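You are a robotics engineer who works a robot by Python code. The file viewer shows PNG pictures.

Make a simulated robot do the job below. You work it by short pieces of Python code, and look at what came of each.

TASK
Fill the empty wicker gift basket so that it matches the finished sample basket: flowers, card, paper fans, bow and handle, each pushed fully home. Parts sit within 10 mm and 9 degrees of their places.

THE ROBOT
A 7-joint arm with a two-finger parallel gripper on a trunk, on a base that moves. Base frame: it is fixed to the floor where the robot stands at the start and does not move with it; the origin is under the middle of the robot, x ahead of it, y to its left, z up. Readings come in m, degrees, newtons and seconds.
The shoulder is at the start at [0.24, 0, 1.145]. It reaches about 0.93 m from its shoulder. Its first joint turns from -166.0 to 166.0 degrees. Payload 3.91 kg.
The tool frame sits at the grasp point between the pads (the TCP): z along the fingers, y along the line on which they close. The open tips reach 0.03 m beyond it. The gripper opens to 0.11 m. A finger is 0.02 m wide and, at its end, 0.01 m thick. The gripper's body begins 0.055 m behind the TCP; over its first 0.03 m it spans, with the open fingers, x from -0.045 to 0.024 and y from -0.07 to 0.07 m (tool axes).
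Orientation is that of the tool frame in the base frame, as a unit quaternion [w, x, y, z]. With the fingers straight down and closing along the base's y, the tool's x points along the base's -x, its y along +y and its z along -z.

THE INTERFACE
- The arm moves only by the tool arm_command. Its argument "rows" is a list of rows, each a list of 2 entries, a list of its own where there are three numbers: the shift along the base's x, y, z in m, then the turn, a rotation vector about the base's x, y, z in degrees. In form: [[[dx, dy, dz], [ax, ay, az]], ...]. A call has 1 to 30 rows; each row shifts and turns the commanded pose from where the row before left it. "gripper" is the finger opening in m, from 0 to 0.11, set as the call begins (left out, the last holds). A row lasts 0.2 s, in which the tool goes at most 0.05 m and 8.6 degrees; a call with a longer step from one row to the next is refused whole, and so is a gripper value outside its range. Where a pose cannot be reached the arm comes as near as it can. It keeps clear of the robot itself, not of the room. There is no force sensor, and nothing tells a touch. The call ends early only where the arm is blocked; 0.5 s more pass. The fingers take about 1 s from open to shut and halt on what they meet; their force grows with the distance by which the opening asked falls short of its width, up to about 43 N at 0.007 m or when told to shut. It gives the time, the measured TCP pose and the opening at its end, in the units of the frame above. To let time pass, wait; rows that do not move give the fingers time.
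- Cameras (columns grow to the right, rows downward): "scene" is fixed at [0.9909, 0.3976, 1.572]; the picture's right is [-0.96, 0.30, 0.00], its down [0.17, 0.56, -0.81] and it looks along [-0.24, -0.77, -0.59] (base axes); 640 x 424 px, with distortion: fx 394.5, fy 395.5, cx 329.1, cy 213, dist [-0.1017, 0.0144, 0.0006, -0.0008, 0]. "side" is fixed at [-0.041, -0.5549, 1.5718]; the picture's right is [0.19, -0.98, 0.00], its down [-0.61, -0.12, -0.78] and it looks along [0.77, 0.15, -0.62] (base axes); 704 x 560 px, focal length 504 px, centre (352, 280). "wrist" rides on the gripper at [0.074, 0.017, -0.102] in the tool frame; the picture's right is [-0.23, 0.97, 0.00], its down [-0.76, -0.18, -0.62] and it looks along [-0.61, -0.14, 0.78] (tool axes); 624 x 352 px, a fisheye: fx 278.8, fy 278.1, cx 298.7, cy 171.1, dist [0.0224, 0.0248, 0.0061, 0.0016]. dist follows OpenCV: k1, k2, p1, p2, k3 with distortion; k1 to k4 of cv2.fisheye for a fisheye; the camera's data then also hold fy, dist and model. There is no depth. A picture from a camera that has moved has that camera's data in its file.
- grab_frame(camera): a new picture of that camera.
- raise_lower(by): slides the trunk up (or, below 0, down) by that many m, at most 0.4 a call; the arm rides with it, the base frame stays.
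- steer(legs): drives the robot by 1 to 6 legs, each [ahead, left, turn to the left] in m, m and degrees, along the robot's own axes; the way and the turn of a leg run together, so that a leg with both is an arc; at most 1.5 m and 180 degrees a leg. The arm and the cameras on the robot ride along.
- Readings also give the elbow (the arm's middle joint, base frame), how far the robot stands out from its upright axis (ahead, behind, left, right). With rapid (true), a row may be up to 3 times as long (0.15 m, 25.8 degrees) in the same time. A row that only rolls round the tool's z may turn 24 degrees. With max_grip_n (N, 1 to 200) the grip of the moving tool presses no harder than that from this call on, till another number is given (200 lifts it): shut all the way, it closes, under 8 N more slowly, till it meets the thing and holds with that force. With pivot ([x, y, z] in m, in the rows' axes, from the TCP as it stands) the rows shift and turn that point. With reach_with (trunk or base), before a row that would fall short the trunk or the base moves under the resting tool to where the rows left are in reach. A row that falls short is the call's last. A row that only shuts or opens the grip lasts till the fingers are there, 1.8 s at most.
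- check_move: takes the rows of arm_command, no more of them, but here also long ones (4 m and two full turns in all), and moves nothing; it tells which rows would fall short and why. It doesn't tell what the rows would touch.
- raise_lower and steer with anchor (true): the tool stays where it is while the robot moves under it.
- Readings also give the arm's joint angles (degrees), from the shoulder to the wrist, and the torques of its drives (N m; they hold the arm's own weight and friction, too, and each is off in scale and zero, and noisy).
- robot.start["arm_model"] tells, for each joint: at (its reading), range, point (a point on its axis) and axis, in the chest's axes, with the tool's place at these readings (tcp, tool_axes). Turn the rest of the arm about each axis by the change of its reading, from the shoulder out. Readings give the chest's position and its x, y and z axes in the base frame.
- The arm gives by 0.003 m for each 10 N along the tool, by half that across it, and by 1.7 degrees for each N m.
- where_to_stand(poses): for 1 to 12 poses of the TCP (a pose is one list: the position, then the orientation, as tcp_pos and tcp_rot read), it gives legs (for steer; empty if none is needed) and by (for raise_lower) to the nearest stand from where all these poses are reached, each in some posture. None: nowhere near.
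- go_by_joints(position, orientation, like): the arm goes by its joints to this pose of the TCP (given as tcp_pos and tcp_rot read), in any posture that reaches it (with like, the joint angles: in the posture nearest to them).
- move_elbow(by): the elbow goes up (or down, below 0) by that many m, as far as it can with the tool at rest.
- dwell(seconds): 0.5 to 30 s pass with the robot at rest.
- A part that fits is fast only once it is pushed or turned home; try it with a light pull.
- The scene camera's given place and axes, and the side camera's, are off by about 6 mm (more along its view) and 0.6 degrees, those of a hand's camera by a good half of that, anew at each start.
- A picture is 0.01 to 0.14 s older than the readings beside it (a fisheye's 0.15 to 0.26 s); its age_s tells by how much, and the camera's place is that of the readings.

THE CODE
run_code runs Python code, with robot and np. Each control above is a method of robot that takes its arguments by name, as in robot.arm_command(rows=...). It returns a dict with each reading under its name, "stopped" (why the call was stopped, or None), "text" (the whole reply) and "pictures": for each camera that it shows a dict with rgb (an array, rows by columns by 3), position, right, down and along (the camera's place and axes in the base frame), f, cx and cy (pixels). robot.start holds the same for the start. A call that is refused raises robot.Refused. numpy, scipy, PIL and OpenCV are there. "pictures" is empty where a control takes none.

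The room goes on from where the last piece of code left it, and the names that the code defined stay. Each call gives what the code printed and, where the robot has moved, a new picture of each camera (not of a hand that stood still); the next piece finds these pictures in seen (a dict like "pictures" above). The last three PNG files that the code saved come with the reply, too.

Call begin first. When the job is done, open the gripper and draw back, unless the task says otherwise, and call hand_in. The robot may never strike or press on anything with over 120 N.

Request:
begin()

```text
The code runs in /workdir/runs/start0.
time_s: 0.0
tcp_pos: [0.6525, 0.0636, 1.1943]
tcp_rot: [0.0, 0.001, 1.0, 0.0]
finger_gap: 0.11
joint angles: [-62.7, 101.9, 59.5, 106.4, 68.2, 114.6, 128.3]
joint torques: [-0.56, 15.95, -6.38, -2.55, -0.1, 0.08, 0.05]
elbow: [0.4275, 0.2972, 1.2373]
trunk travel left (down, up): [-0.66, 0.022]
robot x, y, heading: [-0.0017, -0.0008, -0.0]
stands out: [0.703, 0.34, 0.365, 0.34]
chest position: [0.1401, -0.0002, 1.1449]
chest axes: [[1.0, 0.0, 0.0], [0.0, 1.0, 0.0], [0.0, 0.0, 1.0]]
at 0 s; pictures: scene, wrist, side
```

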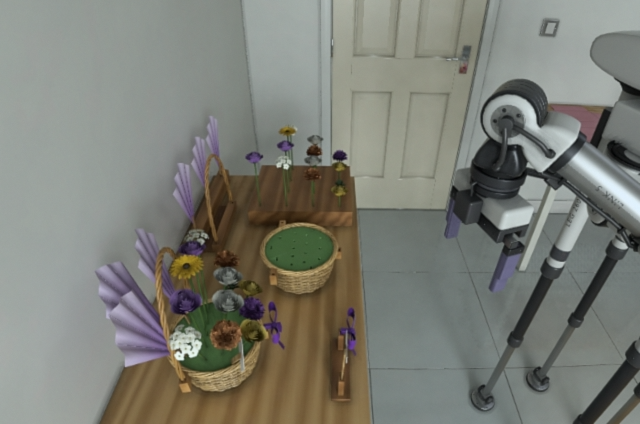

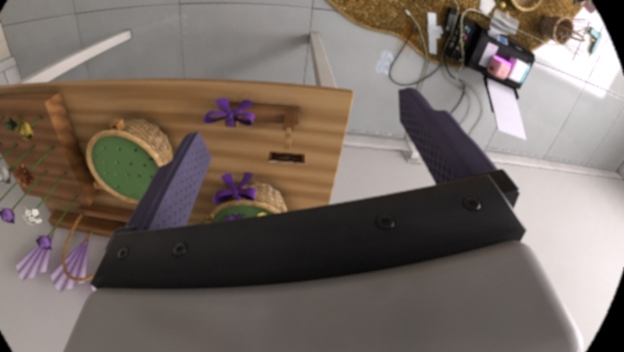

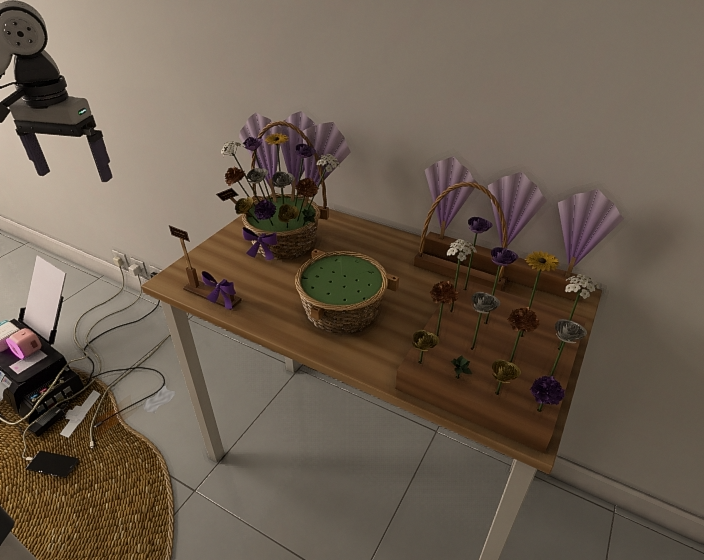

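```python
import cv2, json
from PIL import Image
print(robot.start.keys())
for k,v in robot.start['pictures'].items():
    print(k,{a:b for a,b in v.items() if a!='rgb'})
print(robot.start['arm_model'])
def crop(img,box,s,name):
    x0,y0,x1,y1=box
    im=cv2.resize(np.ascontiguousarray(img[y0:y1,x0:x1]),None,fx=s,fy=s,interpolation=cv2.INTER_CUBIC)
    Image.fromarray(im).save(name)
P0=robot.start['pictures']
crop(P0['scene']['rgb'],(80,100,400,424),3.5,'a.png')
crop(P0['side']['rgb'],(150,90,420,350),4.5,'b.png')
crop(P0['side']['rgb'],(380,140,640,450),4,'c.png')
```

```text
dict_keys(['stopped', 'text', 'time_s', 'tcp_pos', 'tcp_rot', 'finger_gap', 'joint angles', 'joint torques', 'elbow', 'trunk travel left (down, up)', 'robot x, y, heading', 'stands out', 'chest position', 'chest axes', 'pictures', 'arm_model'])
scene {'position': array([0.9909, 0.3976, 1.572 ]), 'right': array([-0.9551,  0.2963,  0.    ]), 'down': array([ 0.1744,  0.5621, -0.8085]), 'along': array([-0.2396, -0.7721, -0.5886]), 'f': 394.5, 'cx': 329.1, 'cy': 213.0, 'fy': 395.5, 'dist': array([-0.1017,  0.0144,  0.0006, -0.0008,  0.    ]), 'model': 'radial', 'age_s': 0.019}
wrist {'position': array([0.5772, 0.0802, 1.2961]), 'right': array([ 0.2285,  0.9736, -0.0027]), 'down': array([ 0.7613, -0.1769,  0.6239]), 'along': array([ 0.6068, -0.1446, -0.7816]), 'f': 278.8, 'cx': 298.7, 'cy': 171.1, 'fy': 278.1, 'dist': array([0.0224, 0.0248, 0.0061, 0.0016]), 'model': 'fisheye', 'age_s': 0.18}
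side {'position': array([-0.041 , -0.5549,  1.5718]), 'right': array([ 0.1891, -0.982 ,  0.    ]), 'down': array([-0.6102, -0.1175, -0.7835]), 'along': array([ 0.7694,  0.1482, -0.6214]), 'f': 504.1, 'cx': 352.0, 'cy': 280.0, 'age_s': 0.027}
{'at': [-62.73, 101.92, 59.55, 106.38, 68.17, 114.65, 128.27], 'range': [[-164.0, 164.0], [-66.0, 124.0], [-147.0, 147.0], [2.0, 147.0], [-164.0, 164.0], [-115.0, 115.0], [-172.0, 172.0]], 'point': [[0.1, 0.0, 0.1], [0.1, 0.0, 0.0], [0.1484, 0.0939, 0.0223], [0.2867, 0.2959, 0.0919], [0.3739, 0.2383, 0.1519], [0.5116, 0.0636, 0.2541], [0.5117, 0.0636, 0.1841]], 'axis': [[0.0, 0.0, -1.0], [0.8889, -0.4582, 0.0], [0.4483, 0.8697, 0.2066], [0.5321, -0.0739, -0.8435], [0.5627, -0.7135, 0.4175], [0.7851, 0.6193, 0.0001], [0.0004, -0.0003, -1.0]], 'slides': [False, False, False, False, False, False, False], 'tcp': [0.5117, 0.0635, 0.0491], 'tool_axes': [[-1.0, 0.0, -0.0004], [0.0, 1.0, -0.0003], [0.0004, -0.0003, -1.0]]}
at 0 s; pictures: a.png, b.png, c.png
```

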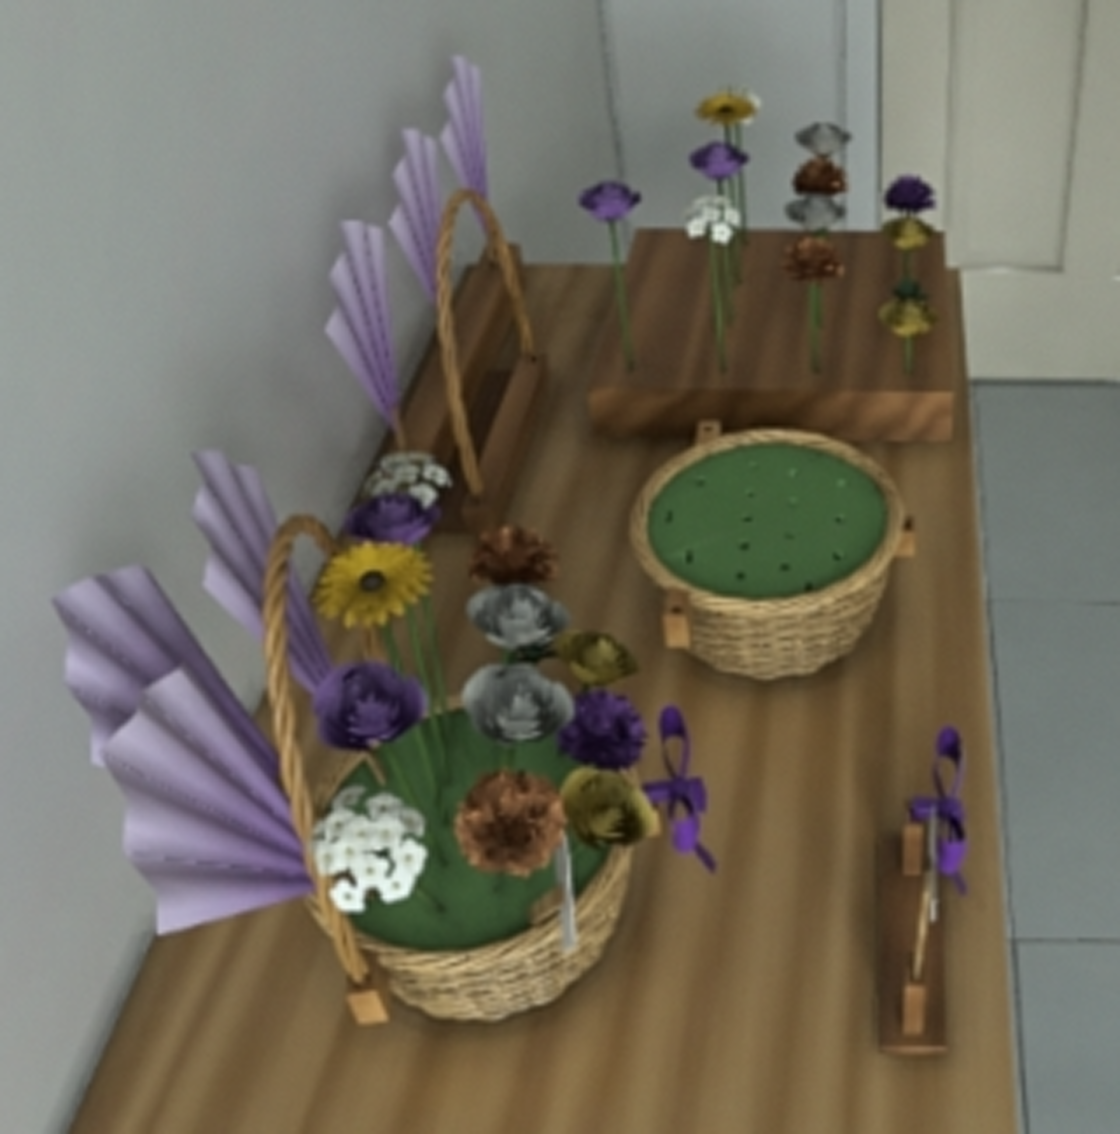

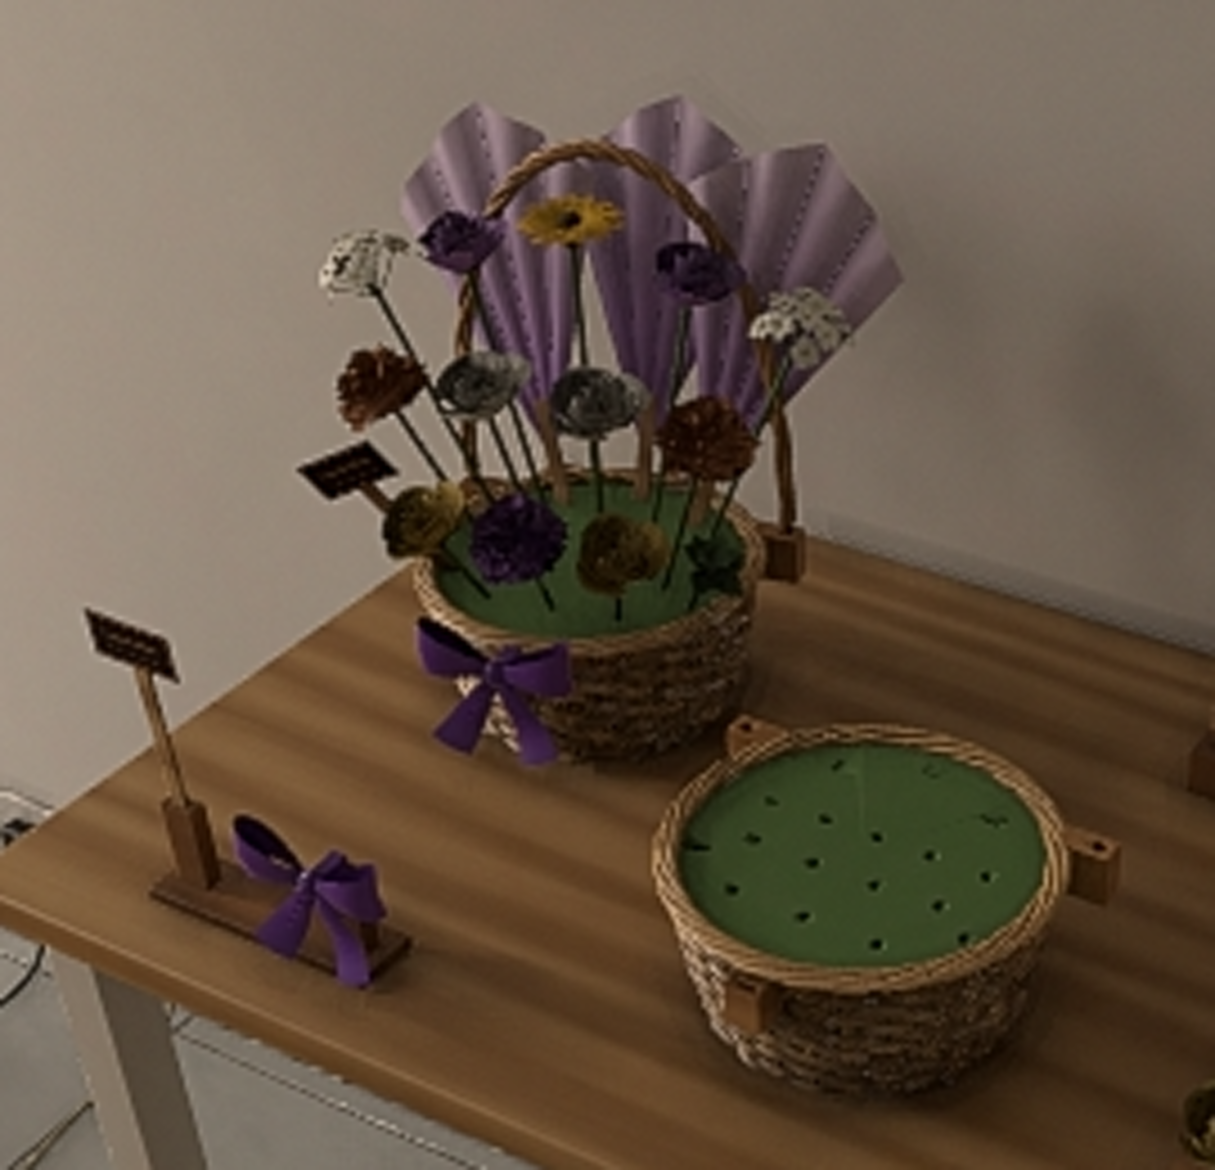

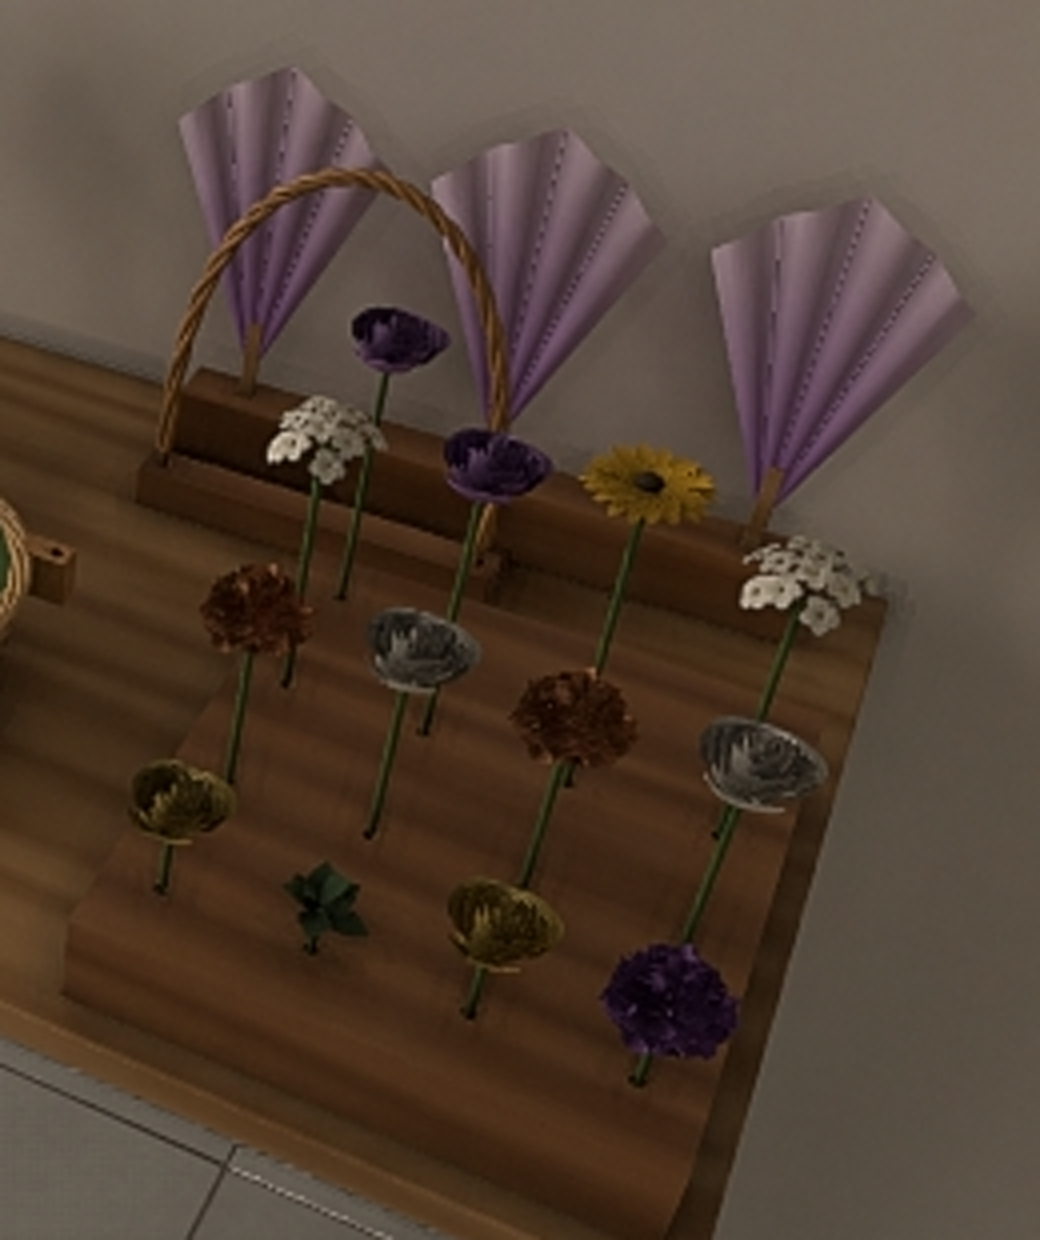

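```python
import pickle
lib = r'''
import numpy as np, cv2
from PIL import Image
from scipy.spatial.transform import Rotation as Rot
from scipy.optimize import least_squares
def camR(c): 
    M=np.array([c['right'],c['down'],c['along']]).T
    u,s,vt=np.linalg.svd(M); return u@vt
def proj(c,P):
    P=np.atleast_2d(np.asarray(P,float)); X=(P-c['position'])@camR(c)
    f=c['f']; fy=c.get('fy',f); m=c.get('model',None)
    if m=='fisheye':
        r=np.hypot(X[:,0],X[:,1])+1e-12; th=np.arctan2(r,X[:,2]); k=c['dist']
        td=th*(1+k[0]*th**2+k[1]*th**4+k[2]*th**6+k[3]*th**8)
        x=td*X[:,0]/r; y=td*X[:,1]/r
    else:
        x=X[:,0]/X[:,2]; y=X[:,1]/X[:,2]
        if m=='radial':
            k1,k2,p1,p2,k3=c['dist']; r2=x*x+y*y; d=1+k1*r2+k2*r2**2+k3*r2**3
            x,y=x*d+2*p1*x*y+p2*(r2+2*x*x), y*d+p1*(r2+2*y*y)+2*p2*x*y
    return np.stack([f*x+c['cx'],fy*y+c['cy']],1)
def rays(c,uv):
    uv=np.atleast_2d(np.asarray(uv,float)); f=c['f']; fy=c.get('fy',f); m=c.get('model',None)
    x=(uv[:,0]-c['cx'])/f; y=(uv[:,1]-c['cy'])/fy
    if m=='fisheye':
        td=np.hypot(x,y)+1e-12; th=td.copy(); k=c['dist']
        for i in range(12):
            g=th*(1+k[0]*th**2+k[1]*th**4+k[2]*th**6+k[3]*th**8)-td
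            th-=g/(1+3*k[0]*th**2+5*k[1]*th**4+7*k[2]*th**6+9*k[3]*th**8)
        d=np.stack([np.sin(th)*x/td,np.sin(th)*y/td,np.cos(th)],1)
    else:
        if m=='radial':
            k1,k2,p1,p2,k3=c['dist']; x0,y0=x.copy(),y.copy()
            for i in range(20):
                r2=x*x+y*y; dd=1+k1*r2+k2*r2**2+k3*r2**3
                x,y=(x0-2*p1*x*y-p2*(r2+2*x*x))/dd,(y0-p1*(r2+2*y*y)-2*p2*x*y)/dd
        d=np.stack([x,y,np.ones_like(x)],1); d/=np.linalg.norm(d,axis=1)[:,None]
    return d@camR(c).T
def tri(obs):
    A=np.zeros((3,3)); b=np.zeros(3)
    for c,uv in obs:
        d=rays(c,uv)[0]; M=np.eye(3)-np.outer(d,d); A+=M; b+=M@c['position']
    p=np.linalg.solve(A,b)
    r=least_squares(lambda p: np.concatenate([proj(c,p)[0]-uv for c,uv in obs]),p)
    return r.x, r.fun
def onz(c,uv,z):
    d=rays(c,uv); t=(z-c['position'][2])/d[:,2]; return c['position']+d*t[:,None]
def q2R(q): return Rot.from_quat([q[1],q[2],q[3],q[0]]).as_matrix()
def R2q(R):
    q=Rot.from_matrix(R).as_quat(); return [float(q[3]),float(q[0]),float(q[1]),float(q[2])]
def unit(v): v=np.asarray(v,float); return v/np.linalg.norm(v)
'''
open('lib1.py','w').write(lib); exec(lib)
np.set_printoptions(precision=4,suppress=True,linewidth=160)
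sc=P0['scene']; sd=P0['side']
def A(x,y): return ((x+.5)/3.5-.5+80,(y+.5)/3.5-.5+100)
def B(x,y): return ((x+.5)/4.5-.5+150,(y+.5)/4.5-.5+90)
def C(x,y): return ((x+.5)/4-.5+380,(y+.5)/4-.5+140)
for n,a,b in [('sockR',A(708,429),B(1099,846)),('sockL',A(678,607),B(745,725)),('bowsock',A(907,524),B(748,987)),
  ('yellow',A(726,106),C(648,482)),('syellow',A(371,581),B(570,218)),('f purple base',A(632,369),C(342,598)),('gold base',A(909,369),C(161,890)),
  ('rackcorner',A(951,393),C(68,925)),('rackcorner b',A(951,440),C(64,990)),('fan1top',A(360,222),C(294,68)),('fan3top',A(464,56),C(871,199)),('handle top',A(468,193),C(350,176)),('cardstand',A(913,990),B(180,803))]:
    p,r=tri([(sc,a),(sd,b)]); print(n,p,r)
```

```text
sockR [ 0.8481 -0.4841  0.8835] [ 3.2358  3.506   2.4841 -2.7904]
sockL [ 0.9111 -0.2898  0.8883] [ 3.1276  2.9888  3.0094 -2.9899]
bowsock [ 0.7243 -0.3374  0.8734] [ 4.229   3.4697  3.2812 -2.8204]
yellow [ 0.763  -0.758   1.0295] [ 3.3408  5.1396  1.8532 -2.9019]
syellow [ 1.0829 -0.1567  1.0863] [ 1.7336  2.1133  2.2941 -2.9293]
f purple base [ 0.8884 -0.6446  0.8424] [ 2.9331  3.5861  2.0509 -2.5949]
gold base [ 0.6434 -0.5627  0.8433] [ 4.6331  4.357   2.7763 -2.7208]
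rackcorner [ 0.6165 -0.5213  0.8393] [ 5.0747  4.438   3.0557 -2.7975]
rackcorner b [ 0.617  -0.5213  0.7896] [ 4.2718  3.5939  2.5932 -2.2878]
fan1top [ 1.0896 -0.5804  1.069 ] [ 1.2788  2.2176  1.0631 -1.9406]
fan3top [ 0.9925 -0.884   1.0653] [ 1.6657  3.3639  0.9933 -2.087 ]
handle top [ 1.0043 -0.6188  1.0513] [ 2.9951  4.9673  2.2745 -3.9207]
cardstand [0.8388 0.0034 0.846 ] [ 2.8622  1.7279  3.3915 -2.1103]
at 0 s; pictures: none, as the robot has not moved
```

```python
crop(sc['rgb'],(340,0,640,424),3,'a.png')
crop(sd['rgb'],(0,0,704,560),1.8,'b.png')
crop(P0['wrist']['rgb'],(0,0,624,352),2,'c.png')
print(onz(sc,[(483,400),(538,381),(522,274)],0.0))
print(onz(sd,[(143,288),(551,467),(601,290),(215,460)],0.79))
```

```text
[[ 0.1271 -0.2006  0.    ]
 [-0.1579 -0.1926  0.    ]
 [-0.5281 -0.7736  0.    ]]
[[ 0.7993  0.1277  0.79  ]
 [ 0.4885 -0.7975  0.79  ]
 [ 1.0031 -0.9712  0.79  ]
 [ 0.3929 -0.2312  0.79  ]]
at 0 s; pictures: a.png, b.png, c.png
```

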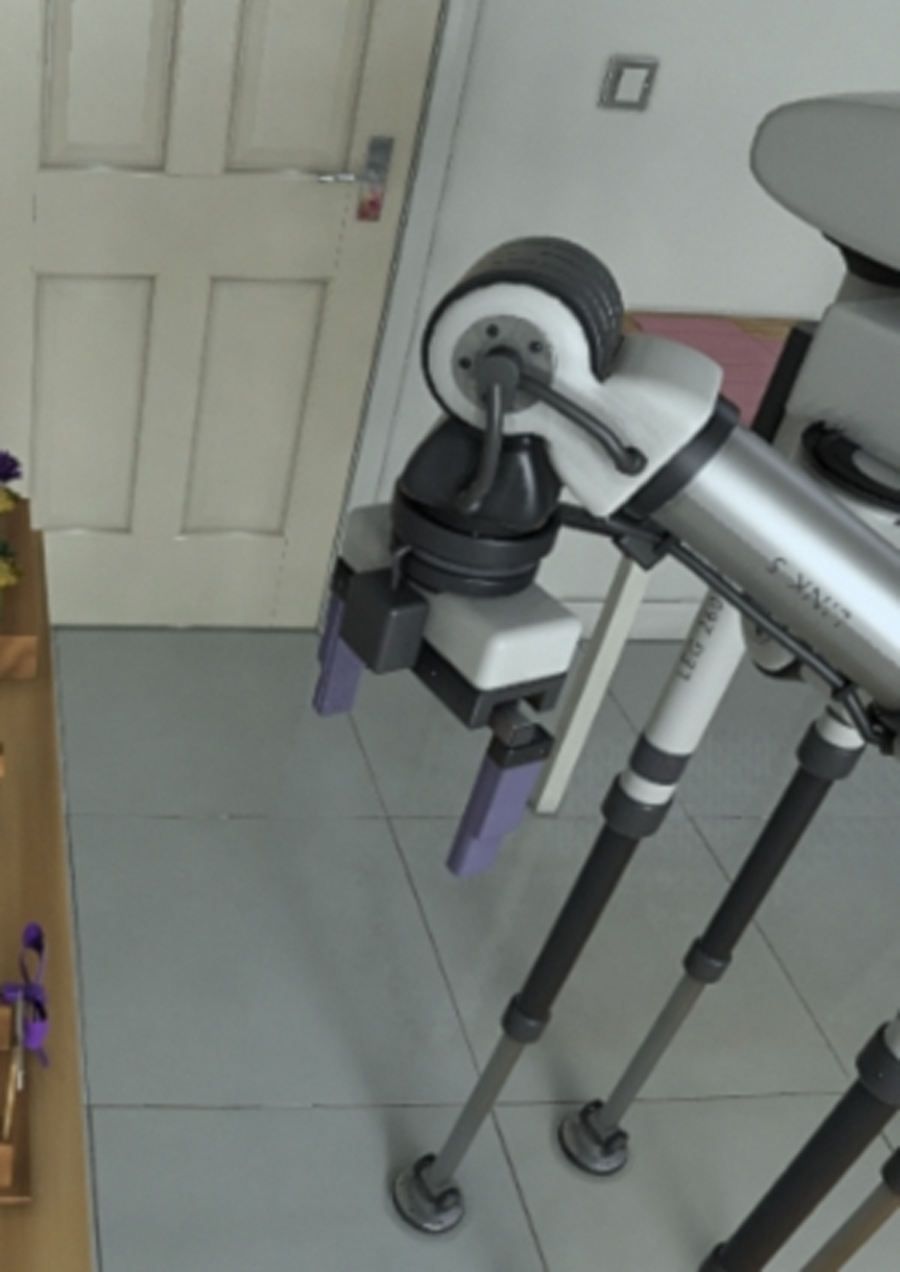

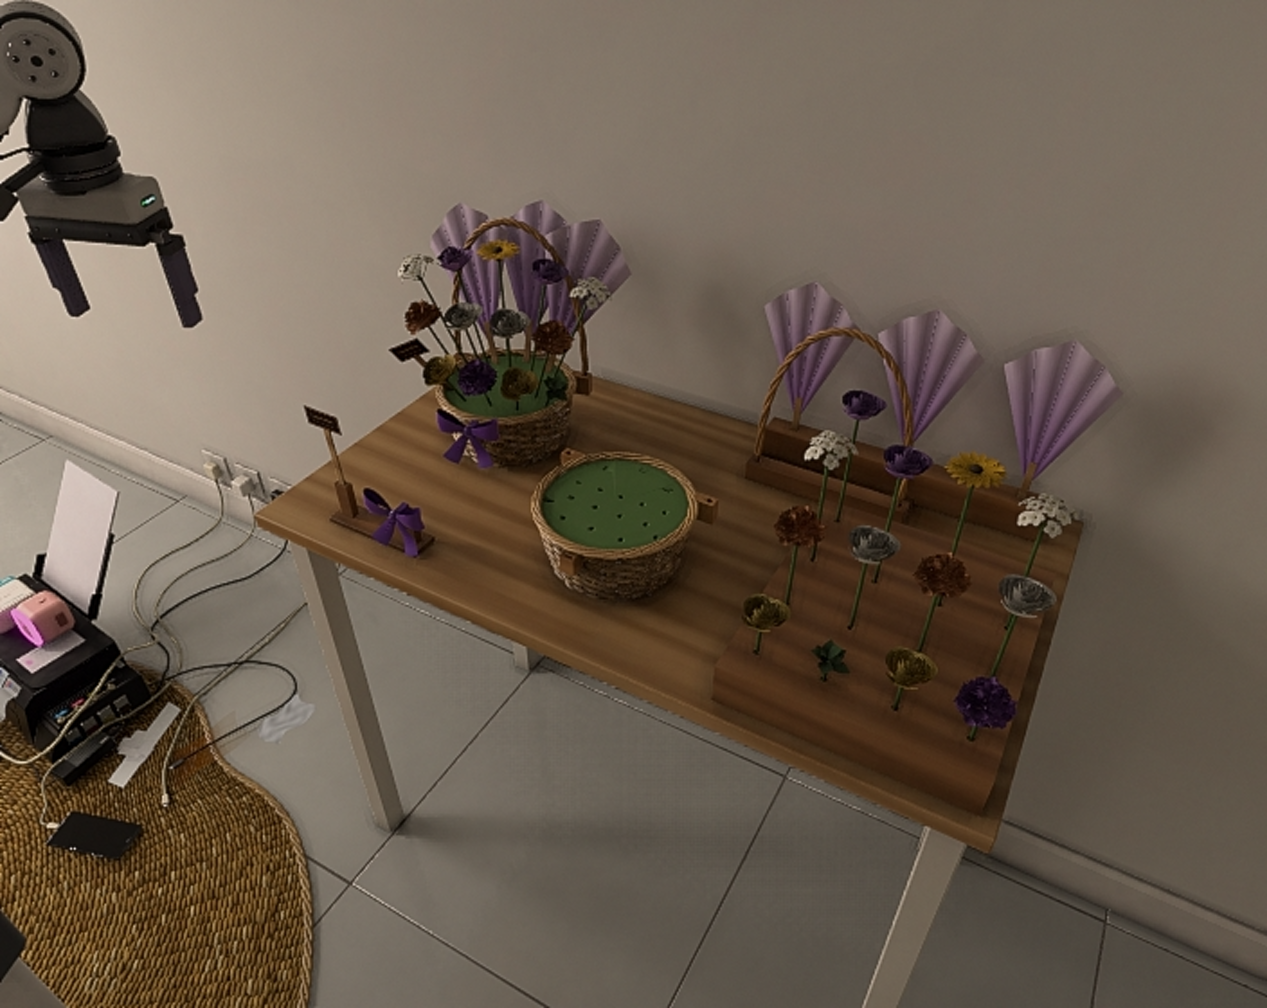

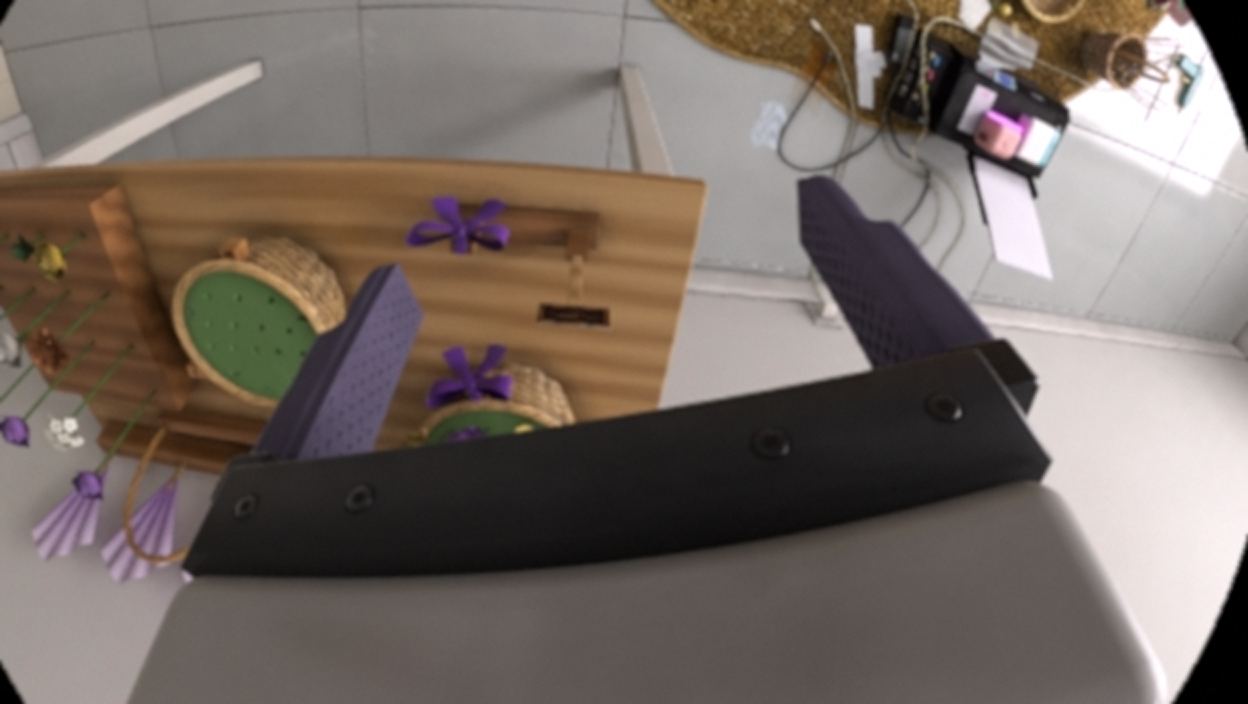

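```python
r=robot.steer(legs=[[0.055,-0.165,-18.6]])
print(r['text'])
```

```text
time_s: 2.0
tcp_pos: [0.6681, -0.3128, 1.1939]
tcp_rot: [0.0, 0.156, 0.988, -0.001]
finger_gap: 0.11
joint angles: [-62.7, 101.9, 59.6, 106.4, 68.2, 114.7, 128.3]
joint torques: [-0.46, 15.3, -6.23, -2.71, -0.18, -0.01, -0.03]
elbow: [0.5254, -0.0247, 1.2369]
trunk travel left (down, up): [-0.66, 0.022]
robot x, y, heading: [0.0233, -0.1744, -17.7]
stands out: [0.702, 0.34, 0.366, 0.34]
chest position: [0.1609, -0.2163, 1.1452]
chest axes: [[0.9518, -0.3068, 0.0004], [0.3068, 0.9518, -0.0007], [-0.0002, 0.0008, 1.0]]
at 2 s; pictures: scene, wrist, side
```

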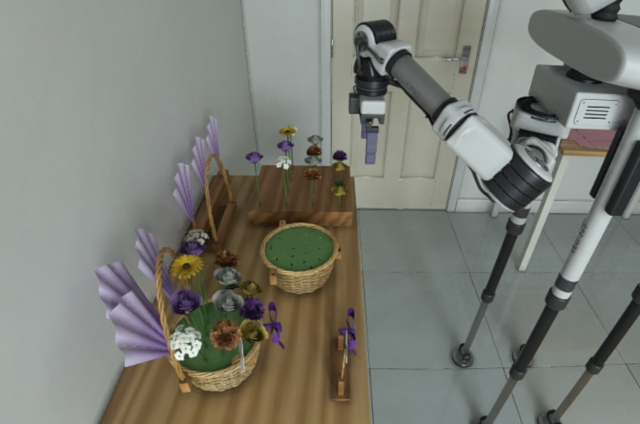

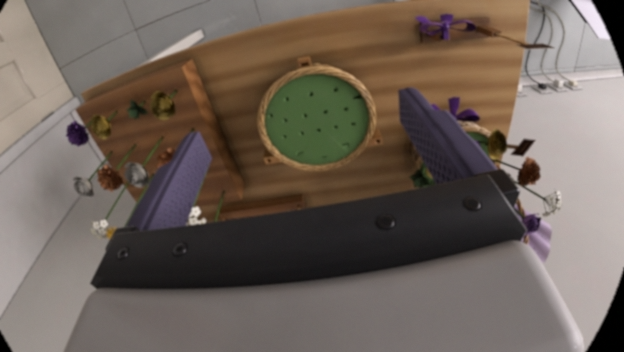

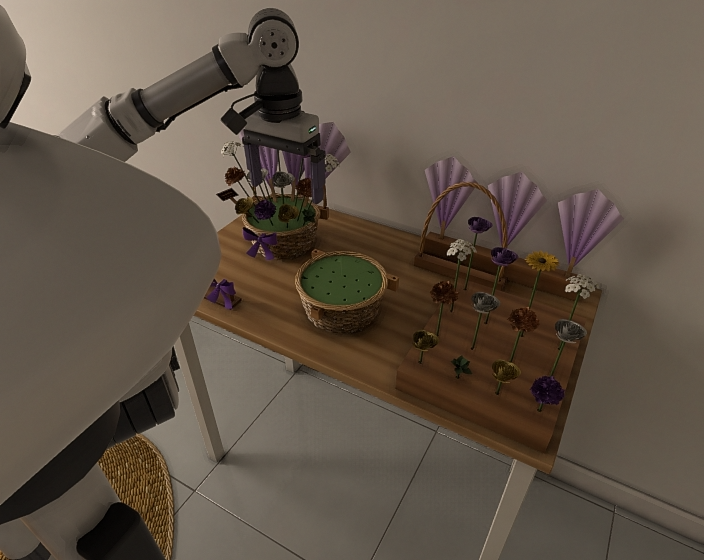

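```python
lib2 = r'''
TH=np.radians(-18.6); RT=Rot.from_euler('z',TH).as_matrix()   # table frame -> base
def toT(p): return np.asarray(p,float)@RT
def toB(p): return np.asarray(p,float)@RT.T
def camT(c):
    d=dict(c)
    for k in ('position','right','down','along'): d[k]=toT(c[k])
    return d
def ori(yaw,pitch,roll=0):
    R0=np.array([[0,0,1],[0,-1,0],[1,0,0]],float).T
    return Rot.from_euler('z',yaw,degrees=True).as_matrix()@Rot.from_euler('y',pitch,degrees=True).as_matrix()@R0@Rot.from_euler('z',roll,degrees=True).as_matrix()
def rv(R): return Rot.from_matrix(R).as_rotvec(degrees=True)
def Rv(v): return Rot.from_rotvec(v,degrees=True).as_matrix()
def meas(r): return toT(r['tcp_pos']), RT.T@q2R(r['tcp_rot'])
def mkrows(p0,R0,p1,R1,step=0.03,astep=7.0,ease=True):
    dp=np.asarray(p1,float)-p0; dr=rv(R1@R0.T)
    n=max(1,int(np.ceil(max(np.linalg.norm(dp)/step,np.linalg.norm(dr)/astep))))
    w=np.ones(n)
    if ease and n>=2: w=np.concatenate([[.5],np.ones(n-1),[.35,.15]])
    w=w/w.sum()
    return [[(toB(dp)*a).tolist(),(toB(dr)*a).tolist()] for a in w]
'''
open('lib2.py','w').write(lib2); exec(lib2)
class S: pass
S.last=r; S.p,S.R=meas(r); S.log=[]; S.shots=[]
def do(rows,**kw):
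    out=None
    for i in range(0,len(rows),30):
        out=robot.arm_command(rows=rows[i:i+30],**kw); S.last=out
        if out['stopped']: print('STOPPED',out['stopped']); break
    return out
def go(p,R=None,step=0.03,astep=7.0,quiet=False,**kw):
    R=S.R if R is None else R; p=np.array(p,float)
    rows=mkrows(S.p,S.R,p,R,step,astep)
    out=do(rows,**kw); mp,mR=meas(out)
    S.log.append((p,R,{k:v for k,v in out.items() if k!='pictures'},{k:v for k,v in out['pictures'].get('wrist',{}).items() if k!='rgb'}))
    S.p,S.R=p,R
    if not quiet: print('at',mp,'err mm',np.round((mp-p)*1e3,1),'deg',np.round(rv(mR@R.T),2),'gap',out['finger_gap'],'q',out['joint angles'])
    if out['stopped']: 
        print(out['text']); S.p,S.R=mp,mR; raise RuntimeError('stopped')
    return out
print(S.p,S.R)
print(r['pictures'].keys())
r=go(S.p+[0,0,0.0],S.R@Rv([0,0,-90]))
r=go([0.76,-0.11,1.17],ori(0,75))
print(r['text'])
print({k:v for k,v in r['pictures']['wrist'].items() if k!='rgb'})
```

```text
[ 0.733  -0.0834  1.1939] [[-0.9999 -0.0114  0.0003]
 [-0.0114  0.9999 -0.002 ]
 [-0.0003 -0.002  -1.    ]]
dict_keys([])
at [ 0.7335 -0.0851  1.1937] err mm [ 0.5 -1.7 -0.2] deg [0.09 0.18 0.13] gap 0.11 q [-70.0, 116.9, 69.5, 106.0, 57.8, 100.2, 46.2]
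at [ 0.7593 -0.1091  1.1715] err mm [-0.7  0.9  1.5] deg [-0.23  0.16 -0.13] gap 0.11 q [-69.8, 111.8, 67.2, 114.6, 71.8, 90.2, -50.2]
time_s: 9.3
tcp_pos: [0.6848, -0.3456, 1.1715]
tcp_rot: [0.023, 0.978, -0.161, 0.127]
finger_gap: 0.11
joint angles: [-69.8, 111.8, 67.2, 114.6, 71.8, 90.2, -50.2]
joint torques: [-0.72, 14.05, -6.39, -4.6, 0.19, -0.14, -0.03]
elbow: [0.4848, -0.0107, 1.2896]
joints allow a turn about the tool's z of: [220.0, -60.0]
trunk travel left (down, up): [-0.66, 0.022]
robot x, y, heading: [0.0234, -0.1749, -17.7]
stands out: [0.746, 0.34, 0.371, 0.34]
chest position: [0.1615, -0.218, 1.1444]
chest axes: [[0.9517, -0.3072, 0.0], [0.3072, 0.9517, 0.0], [0.0, 0.0, 1.0]]
Traceback (most recent call last):
  File "code5", line 48, in <module>
    print({k:v for k,v in r['pictures']['wrist'].items() if k!='rgb'})
                          ~~~~~~~~~~~~~^^^^^^^^^
KeyError: 'wrist'
at 9 s; pictures: scene, wrist, side
```

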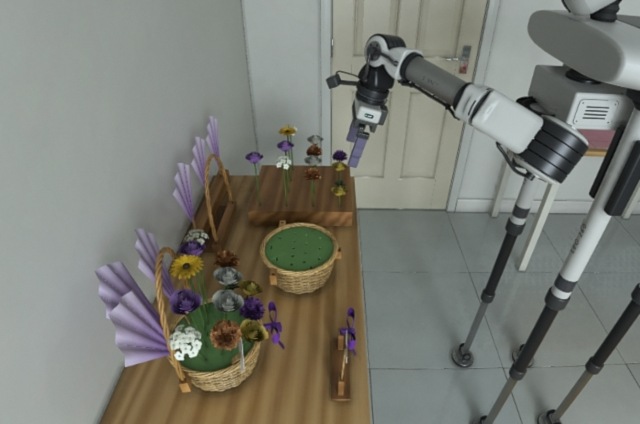

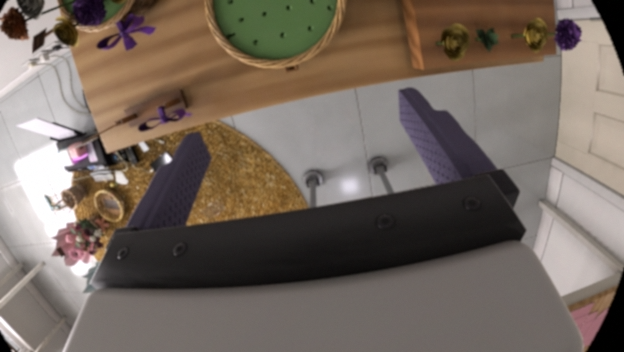

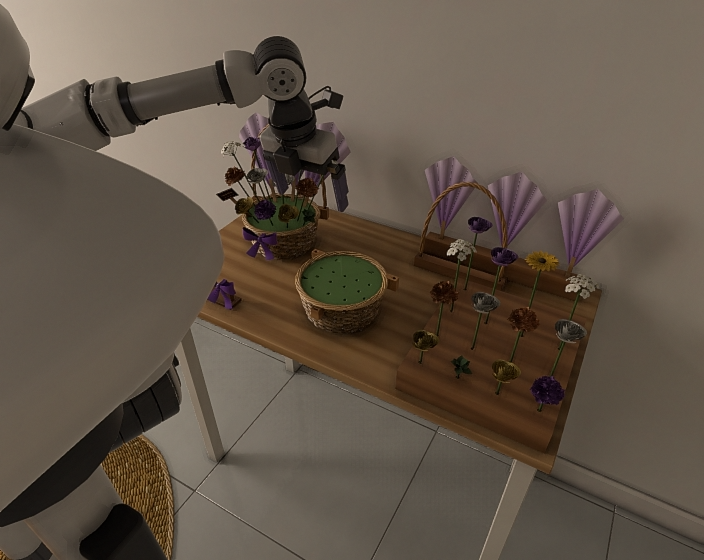

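```python
def shot(name='',cam='wrist',wait=False):
    if wait: S.last=robot.dwell(seconds=0.5)
    o=robot.grab_frame(camera=cam); c=camT(o['pictures'][cam])
    c['name']=name; c['cam']=cam; c['cmd']=(S.p.copy(),S.R.copy()); c['meas']=meas(o) if 'tcp_pos' in o else meas(S.last)
    src=o if 'tcp_pos' in o else S.last
    c['rd']={k:v for k,v in src.items() if k not in('pictures','text')}
    S.shots.append(c); c['i']=len(S.shots)-1
    return c
r=go([0.90,-0.10,1.10],ori(0,60))
c=shot('b0',wait=True); print({k:v for k,v in c.items() if k!='rgb'})
mp,mR=c['meas']; print((c['position']-mp)@mR, mR.T@camR(c))
r=go([0.90,-0.10,0.97],ori(0,60))
c=shot('b1',wait=True)
mp,mR=c['meas']; print((c['position']-mp)@mR, mR.T@camR(c))
crop(c['rgb'],(100,0,500,240),3,'a.png')
```

```text
at [ 0.899  -0.1008  1.1009] err mm [-1.  -0.8  0.9] deg [ 0.21 -0.04  0.06] gap 0.11 q [-60.1, 105.5, 81.8, 104.7, 94.9, 73.1, -48.2]
{'position': array([ 0.9121, -0.1183,  1.2265]), 'right': array([-0.1973, -0.9736, -0.1148]), 'down': array([-0.9711,  0.178 ,  0.1592]), 'along': array([-0.1346,  0.1429, -0.9805]), 'f': 278.8, 'cx': 298.7, 'cy': 171.1, 'fy': 278.1, 'dist': array([0.0224, 0.0248, 0.0061, 0.0016]), 'model': 'fisheye', 'age_s': 0.179, 'name': 'b0', 'cam': 'wrist', 'cmd': (array([ 0.9, -0.1,  1.1]), array([[ 0.866,  0.   ,  0.5  ],
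       [ 0.   , -1.   ,  0.   ],
       [ 0.5  ,  0.   , -0.866]])), 'meas': (array([ 0.8987, -0.1009,  1.1013]), array([[ 0.8657,  0.0011,  0.5006],
       [-0.0009, -1.    ,  0.0037],
       [ 0.5006, -0.0036, -0.8657]])), 'rd': {'stopped': None, 'time_s': 11.8, 'tcp_pos': [0.8196, -0.3823, 1.1013], 'tcp_rot': [0.04, 0.953, -0.156, 0.256], 'finger_gap': 0.11, 'joint angles': [-60.1, 105.5, 81.8, 104.8, 94.9, 73.1, -48.2], 'joint torques': [-0.74, 17.35, -7.66, -2.97, 0.32, -0.29, 0.01], 'elbow': [0.5345, -0.0421, 1.2446], 'trunk travel left (down, up)': [-0.66, 0.022], 'robot x, y, heading': [0.027, -0.1755, -17.8], 'stands out': [0.847, 0.34, 0.355, 0.34], 'chest position': [0.1615, -0.2179, 1.1444], 'chest axes': [[0.9517, -0.3072, 0.0], [0.3072, 0.9517, 0.0], [0.0, 0.0, 1.0]]}, 'i': 0}
[ 0.0742  0.0169 -0.1018] [[-0.2274 -0.7611 -0.6075]
 [ 0.9738 -0.1796 -0.1395]
 [-0.0029 -0.6233  0.782 ]]
at [ 0.8995 -0.0993  0.9712] err mm [-0.5  0.7  1.2] deg [ 0.21 -0.04  0.06] gap 0.11 q [-59.9, 95.5, 93.6, 108.7, 109.9, 65.7, -54.1]
[ 0.0727  0.018  -0.103 ] [[-0.2273 -0.7607 -0.608 ]
 [ 0.9738 -0.1787 -0.1404]
 [-0.0019 -0.624   0.7814]]
at 14 s; pictures: scene, wrist, side, a.png
```

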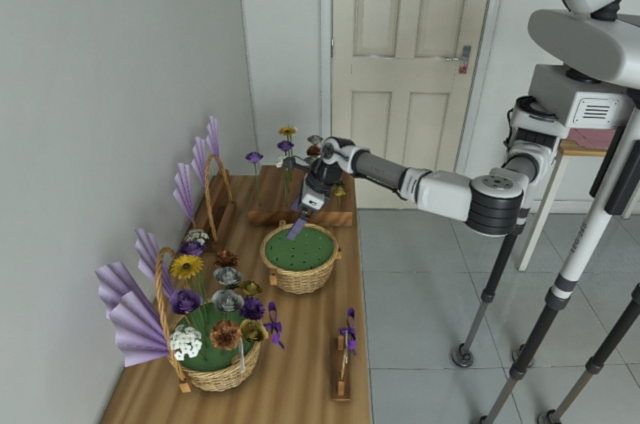

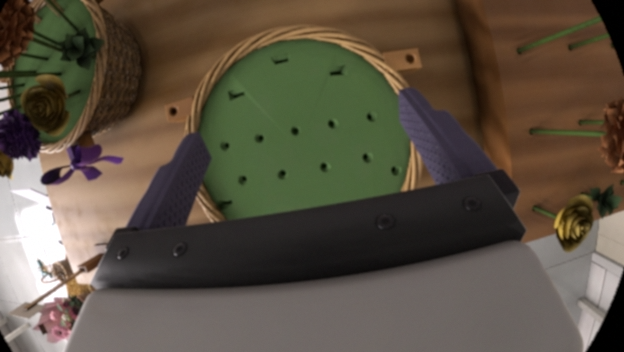

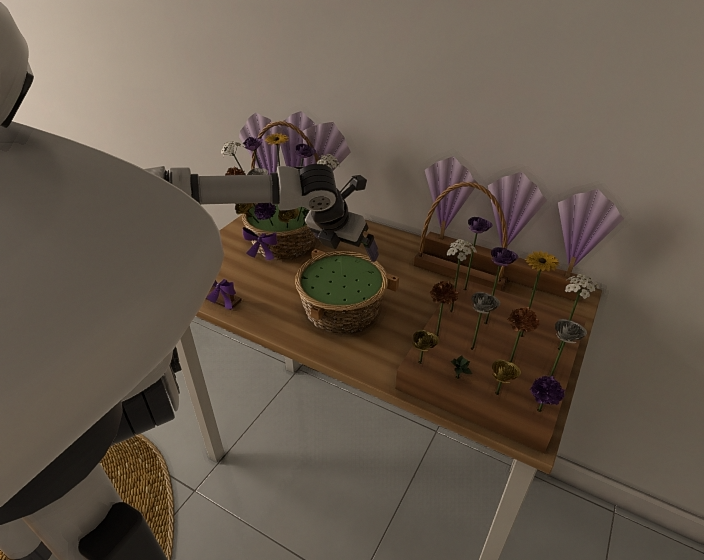

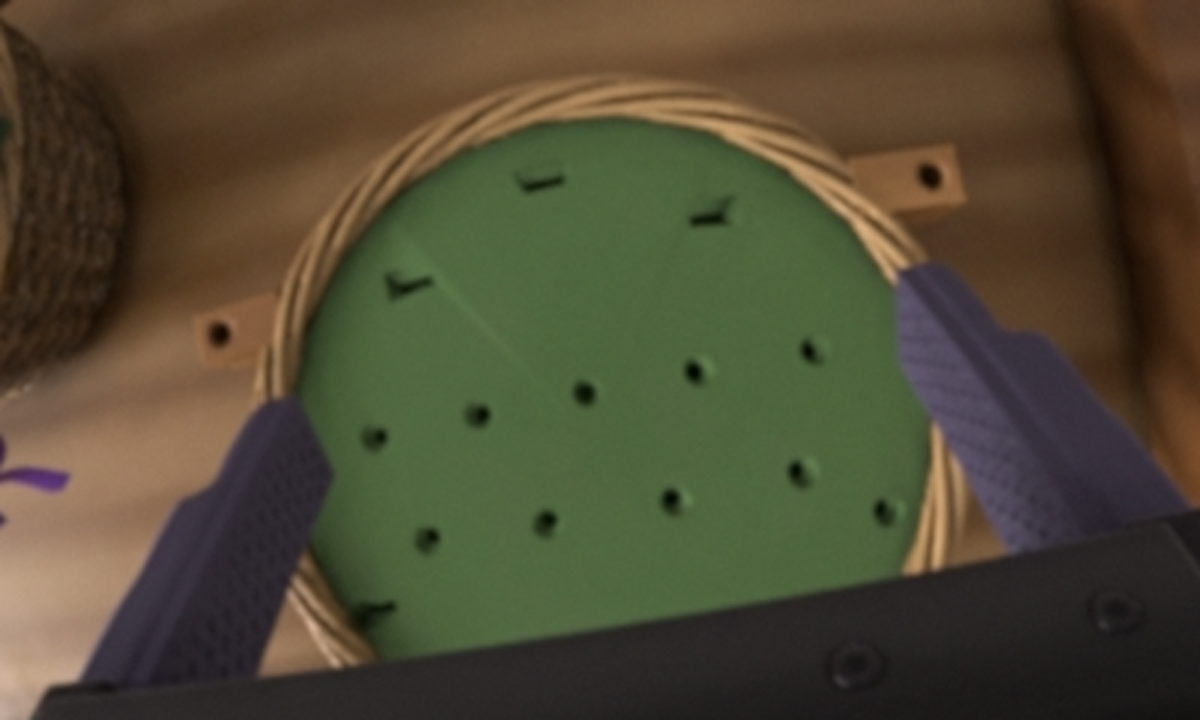

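```python
CAMP=np.array([0.0740,0.0172,-0.1022]); CAMR=np.array([[-0.2274,-0.7611,-0.6075],[0.9738,-0.1796,-0.1395],[-0.0029,-0.6233,0.782]])
u_,s_,vt_=np.linalg.svd(CAMR); CAMR=u_@vt_
W0={k:S.shots[0][k] for k in('f','fy','cx','cy','dist','model')}
def mkcam(p,R,cp=None,cR=None):
    cp=CAMP if cp is None else cp; cR=CAMR if cR is None else cR
    M=R@cR; d=dict(W0); d.update(position=p+R@cp,right=M[:,0],down=M[:,1],along=M[:,2]); return d
def viewpose(target,R,dist,px=(300,100)):
    c=mkcam(np.zeros(3),R); d=rays(c,px)[0]
    return np.asarray(target,float)-d*dist-c['position']
print(onz(c,[(300,140),(173,111),(410,58)],0.885))
bc=np.array([0.92,-0.10,0.885])
views=[(0,45,0,0.21),(0,80,0,0.22),(-35,60,0,0.22),(30,60,0,0.22),(0,25,0,0.22),(-30,30,0,0.24),(25,30,0,0.24),(0,75,80,0.24),(0,80,-50,0.24)]
for y,p_,ro,d in views:
    R=ori(y,p_,ro); p=viewpose(bc,R,d); print(y,p_,ro,p)
```

```text
[[ 0.9049 -0.0924  0.885 ]
 [ 0.9522  0.0097  0.885 ]
 [ 0.9522 -0.1884  0.885 ]]
0 45 0 [ 0.8631 -0.1007  0.955 ]
0 80 0 [ 0.9159 -0.1015  0.9847]
-35 60 0 [ 0.888  -0.0795  0.9773]
30 60 0 [ 0.8879 -0.1203  0.9773]
0 25 0 [ 0.836  -0.1015  0.9388]
-30 30 0 [ 0.8397 -0.0574  0.9619]
25 30 0 [ 0.839  -0.1413  0.9619]
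0 75 80 [ 0.8902 -0.1214  0.9983]
0 80 -50 [ 0.9155 -0.0858  1.0032]
at 14 s; pictures: none, as the robot has not moved
```

```python
def montage(cs,name,s=1.0,cols=2,box=(0,0,624,250)):
    ims=[]
    for c in cs:
        x0,y0,x1,y1=box
        im=cv2.resize(np.ascontiguousarray(c['rgb'][y0:y1,x0:x1]),None,fx=s,fy=s,interpolation=cv2.INTER_CUBIC)
        cv2.putText(im,str(c.get('i','')),(5,im.shape[0]-8),cv2.FONT_HERSHEY_SIMPLEX,0.8,(255,255,0),2); ims.append(im)
    while len(ims)%cols: ims.append(np.zeros_like(ims[0]))
    Image.fromarray(np.vstack([np.hstack(ims[i:i+cols]) for i in range(0,len(ims),cols)])).save(name)
n0=len(S.shots)
for k in [1,7,8,3,2,5,4,6,0]:
    y,p_,ro,d=views[k]
    R=ori(y,p_,ro); p=viewpose(bc,R,d)
    go(p,R); shot('basket',wait=True)
montage(S.shots[n0:],'a.png',1.2)
for c in S.shots:
    m=mkcam(*c['cmd']); print(c['i'],np.round((c['position']-m['position'])*1e3,1),np.round(rv(camR(c)@camR(m).T),2), np.round((c['meas'][0]-c['cmd'][0])*1e3,1),np.round(rv(c['meas'][1]@c['cmd'][1].T),2))
```

```text
at [ 0.9159 -0.1011  0.9862] err mm [0.  0.4 1.5] deg [-0.24  0.19 -0.14] gap 0.11 q [-49.4, 97.8, 91.8, 89.2, 88.3, 80.6, -39.4]
at [ 0.8888 -0.1236  0.9988] err mm [-1.3 -2.1  0.5] deg [ 0.04  0.16 -0.23] gap 0.11 q [-52.9, 99.9, 90.9, 99.8, 91.3, 77.3, 32.8]
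at [ 0.9142 -0.0878  1.0035] err mm [-1.3 -1.9  0.3] deg [ 0.23  0.29 -0.04] gap 0.11 q [-50.3, 99.7, 91.4, 88.2, 86.3, 81.3, -87.5]
at [ 0.8888 -0.1205  0.9776] err mm [ 0.9 -0.2  0.3] deg [0.15 0.01 0.05] gap 0.11 q [-50.0, 105.3, 99.8, 108.5, 109.3, 75.7, -92.8]
at [ 0.8893 -0.0804  0.977 ] err mm [ 1.3 -1.  -0.3] deg [-0.1  -0.02 -0.24] gap 0.11 q [-66.3, 96.3, 93.6, 103.7, 85.2, 55.0, -1.3]
at [ 0.8386 -0.0574  0.9619] err mm [-1.1 -0.  -0. ] deg [ 0.07  0.05 -0.19] gap 0.11 q [-87.6, 80.9, 97.7, 121.0, 107.8, 28.4, -7.0]
at [ 0.8349 -0.0962  0.9432] err mm [-1.1  5.3  4.4] deg [ 0.3   0.68 -3.28] gap 0.11 q [-85.7, 39.5, 91.1, 132.5, 163.7, 64.0, -29.6]
at [ 0.835  -0.0966  0.9431] err mm [ -4.   44.7 -18.8] deg [  1.1   -4.23 -28.28] gap 0.11 q [-85.7, 39.5, 91.1, 132.5, 163.8, 64.0, -29.6]
at [ 0.8593 -0.0564  0.9364] err mm [ -3.9  44.3 -18.6] deg [ -8.26  -4.18 -26.85] gap 0.11 q [-81.3, 59.1, 82.1, 114.1, 109.5, 57.6, -0.6]
0 [-0.9 -1.1  1. ] [ 0.21 -0.04  0.06] [-1.3 -0.9  1.3] [ 0.21 -0.04  0.06]
1 [-2.3 -0.6  1.5] [ 0.26 -0.    0.1 ] [-0.6  0.7  1.5] [ 0.21 -0.04  0.06]
2 [-1.6 -0.4  0.1] [ 0.04  0.13 -0.06] [0.2 0.5 1.4] [-0.13  0.21 -0.13]
3 [-1.4 -0.8 -0.3] [-0.02  0.01 -0.08] [-1.4 -2.1  0.7] [ 0.04  0.16 -0.23]
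4 [-0.1 -1.6 -0.5] [0.43 0.35 0.04] [-1.4 -1.9  0.4] [ 0.25  0.3  -0.18]
5 [-0.6 -1.3  0.8] [0.22 0.08 0.21] [ 1.  -0.1  0.3] [ 0.12 -0.    0.16]
6 [ 1.4 -1.6  0.8] [-0.02 -0.14  0.07] [ 1.4 -0.9 -0.2] [-0.11  0.13 -0.1 ]
7 [-0.7 -1.7 -0.4] [ 0.04  0.08 -0.13] [-0.9  0.  -0.2] [ 0.02  0.11 -0.06]
8 [-0.5  8.1  4.3] [ 0.3   0.6  -2.94] [-1.   4.9  4.2] [ 0.3   0.68 -3.28]
9 [-25.5  68.1 -23.6] [  1.12  -4.31 -27.94] [ -4.   44.7 -18.8] [  1.1   -4.23 -28.28]
10 [-13.5  73.8 -21.2] [ -8.23  -4.28 -26.72] [ -3.9  44.1 -18.9] [ -8.31  -4.19 -26.75]
at 38 s; pictures: scene, wrist, side, a.png
```

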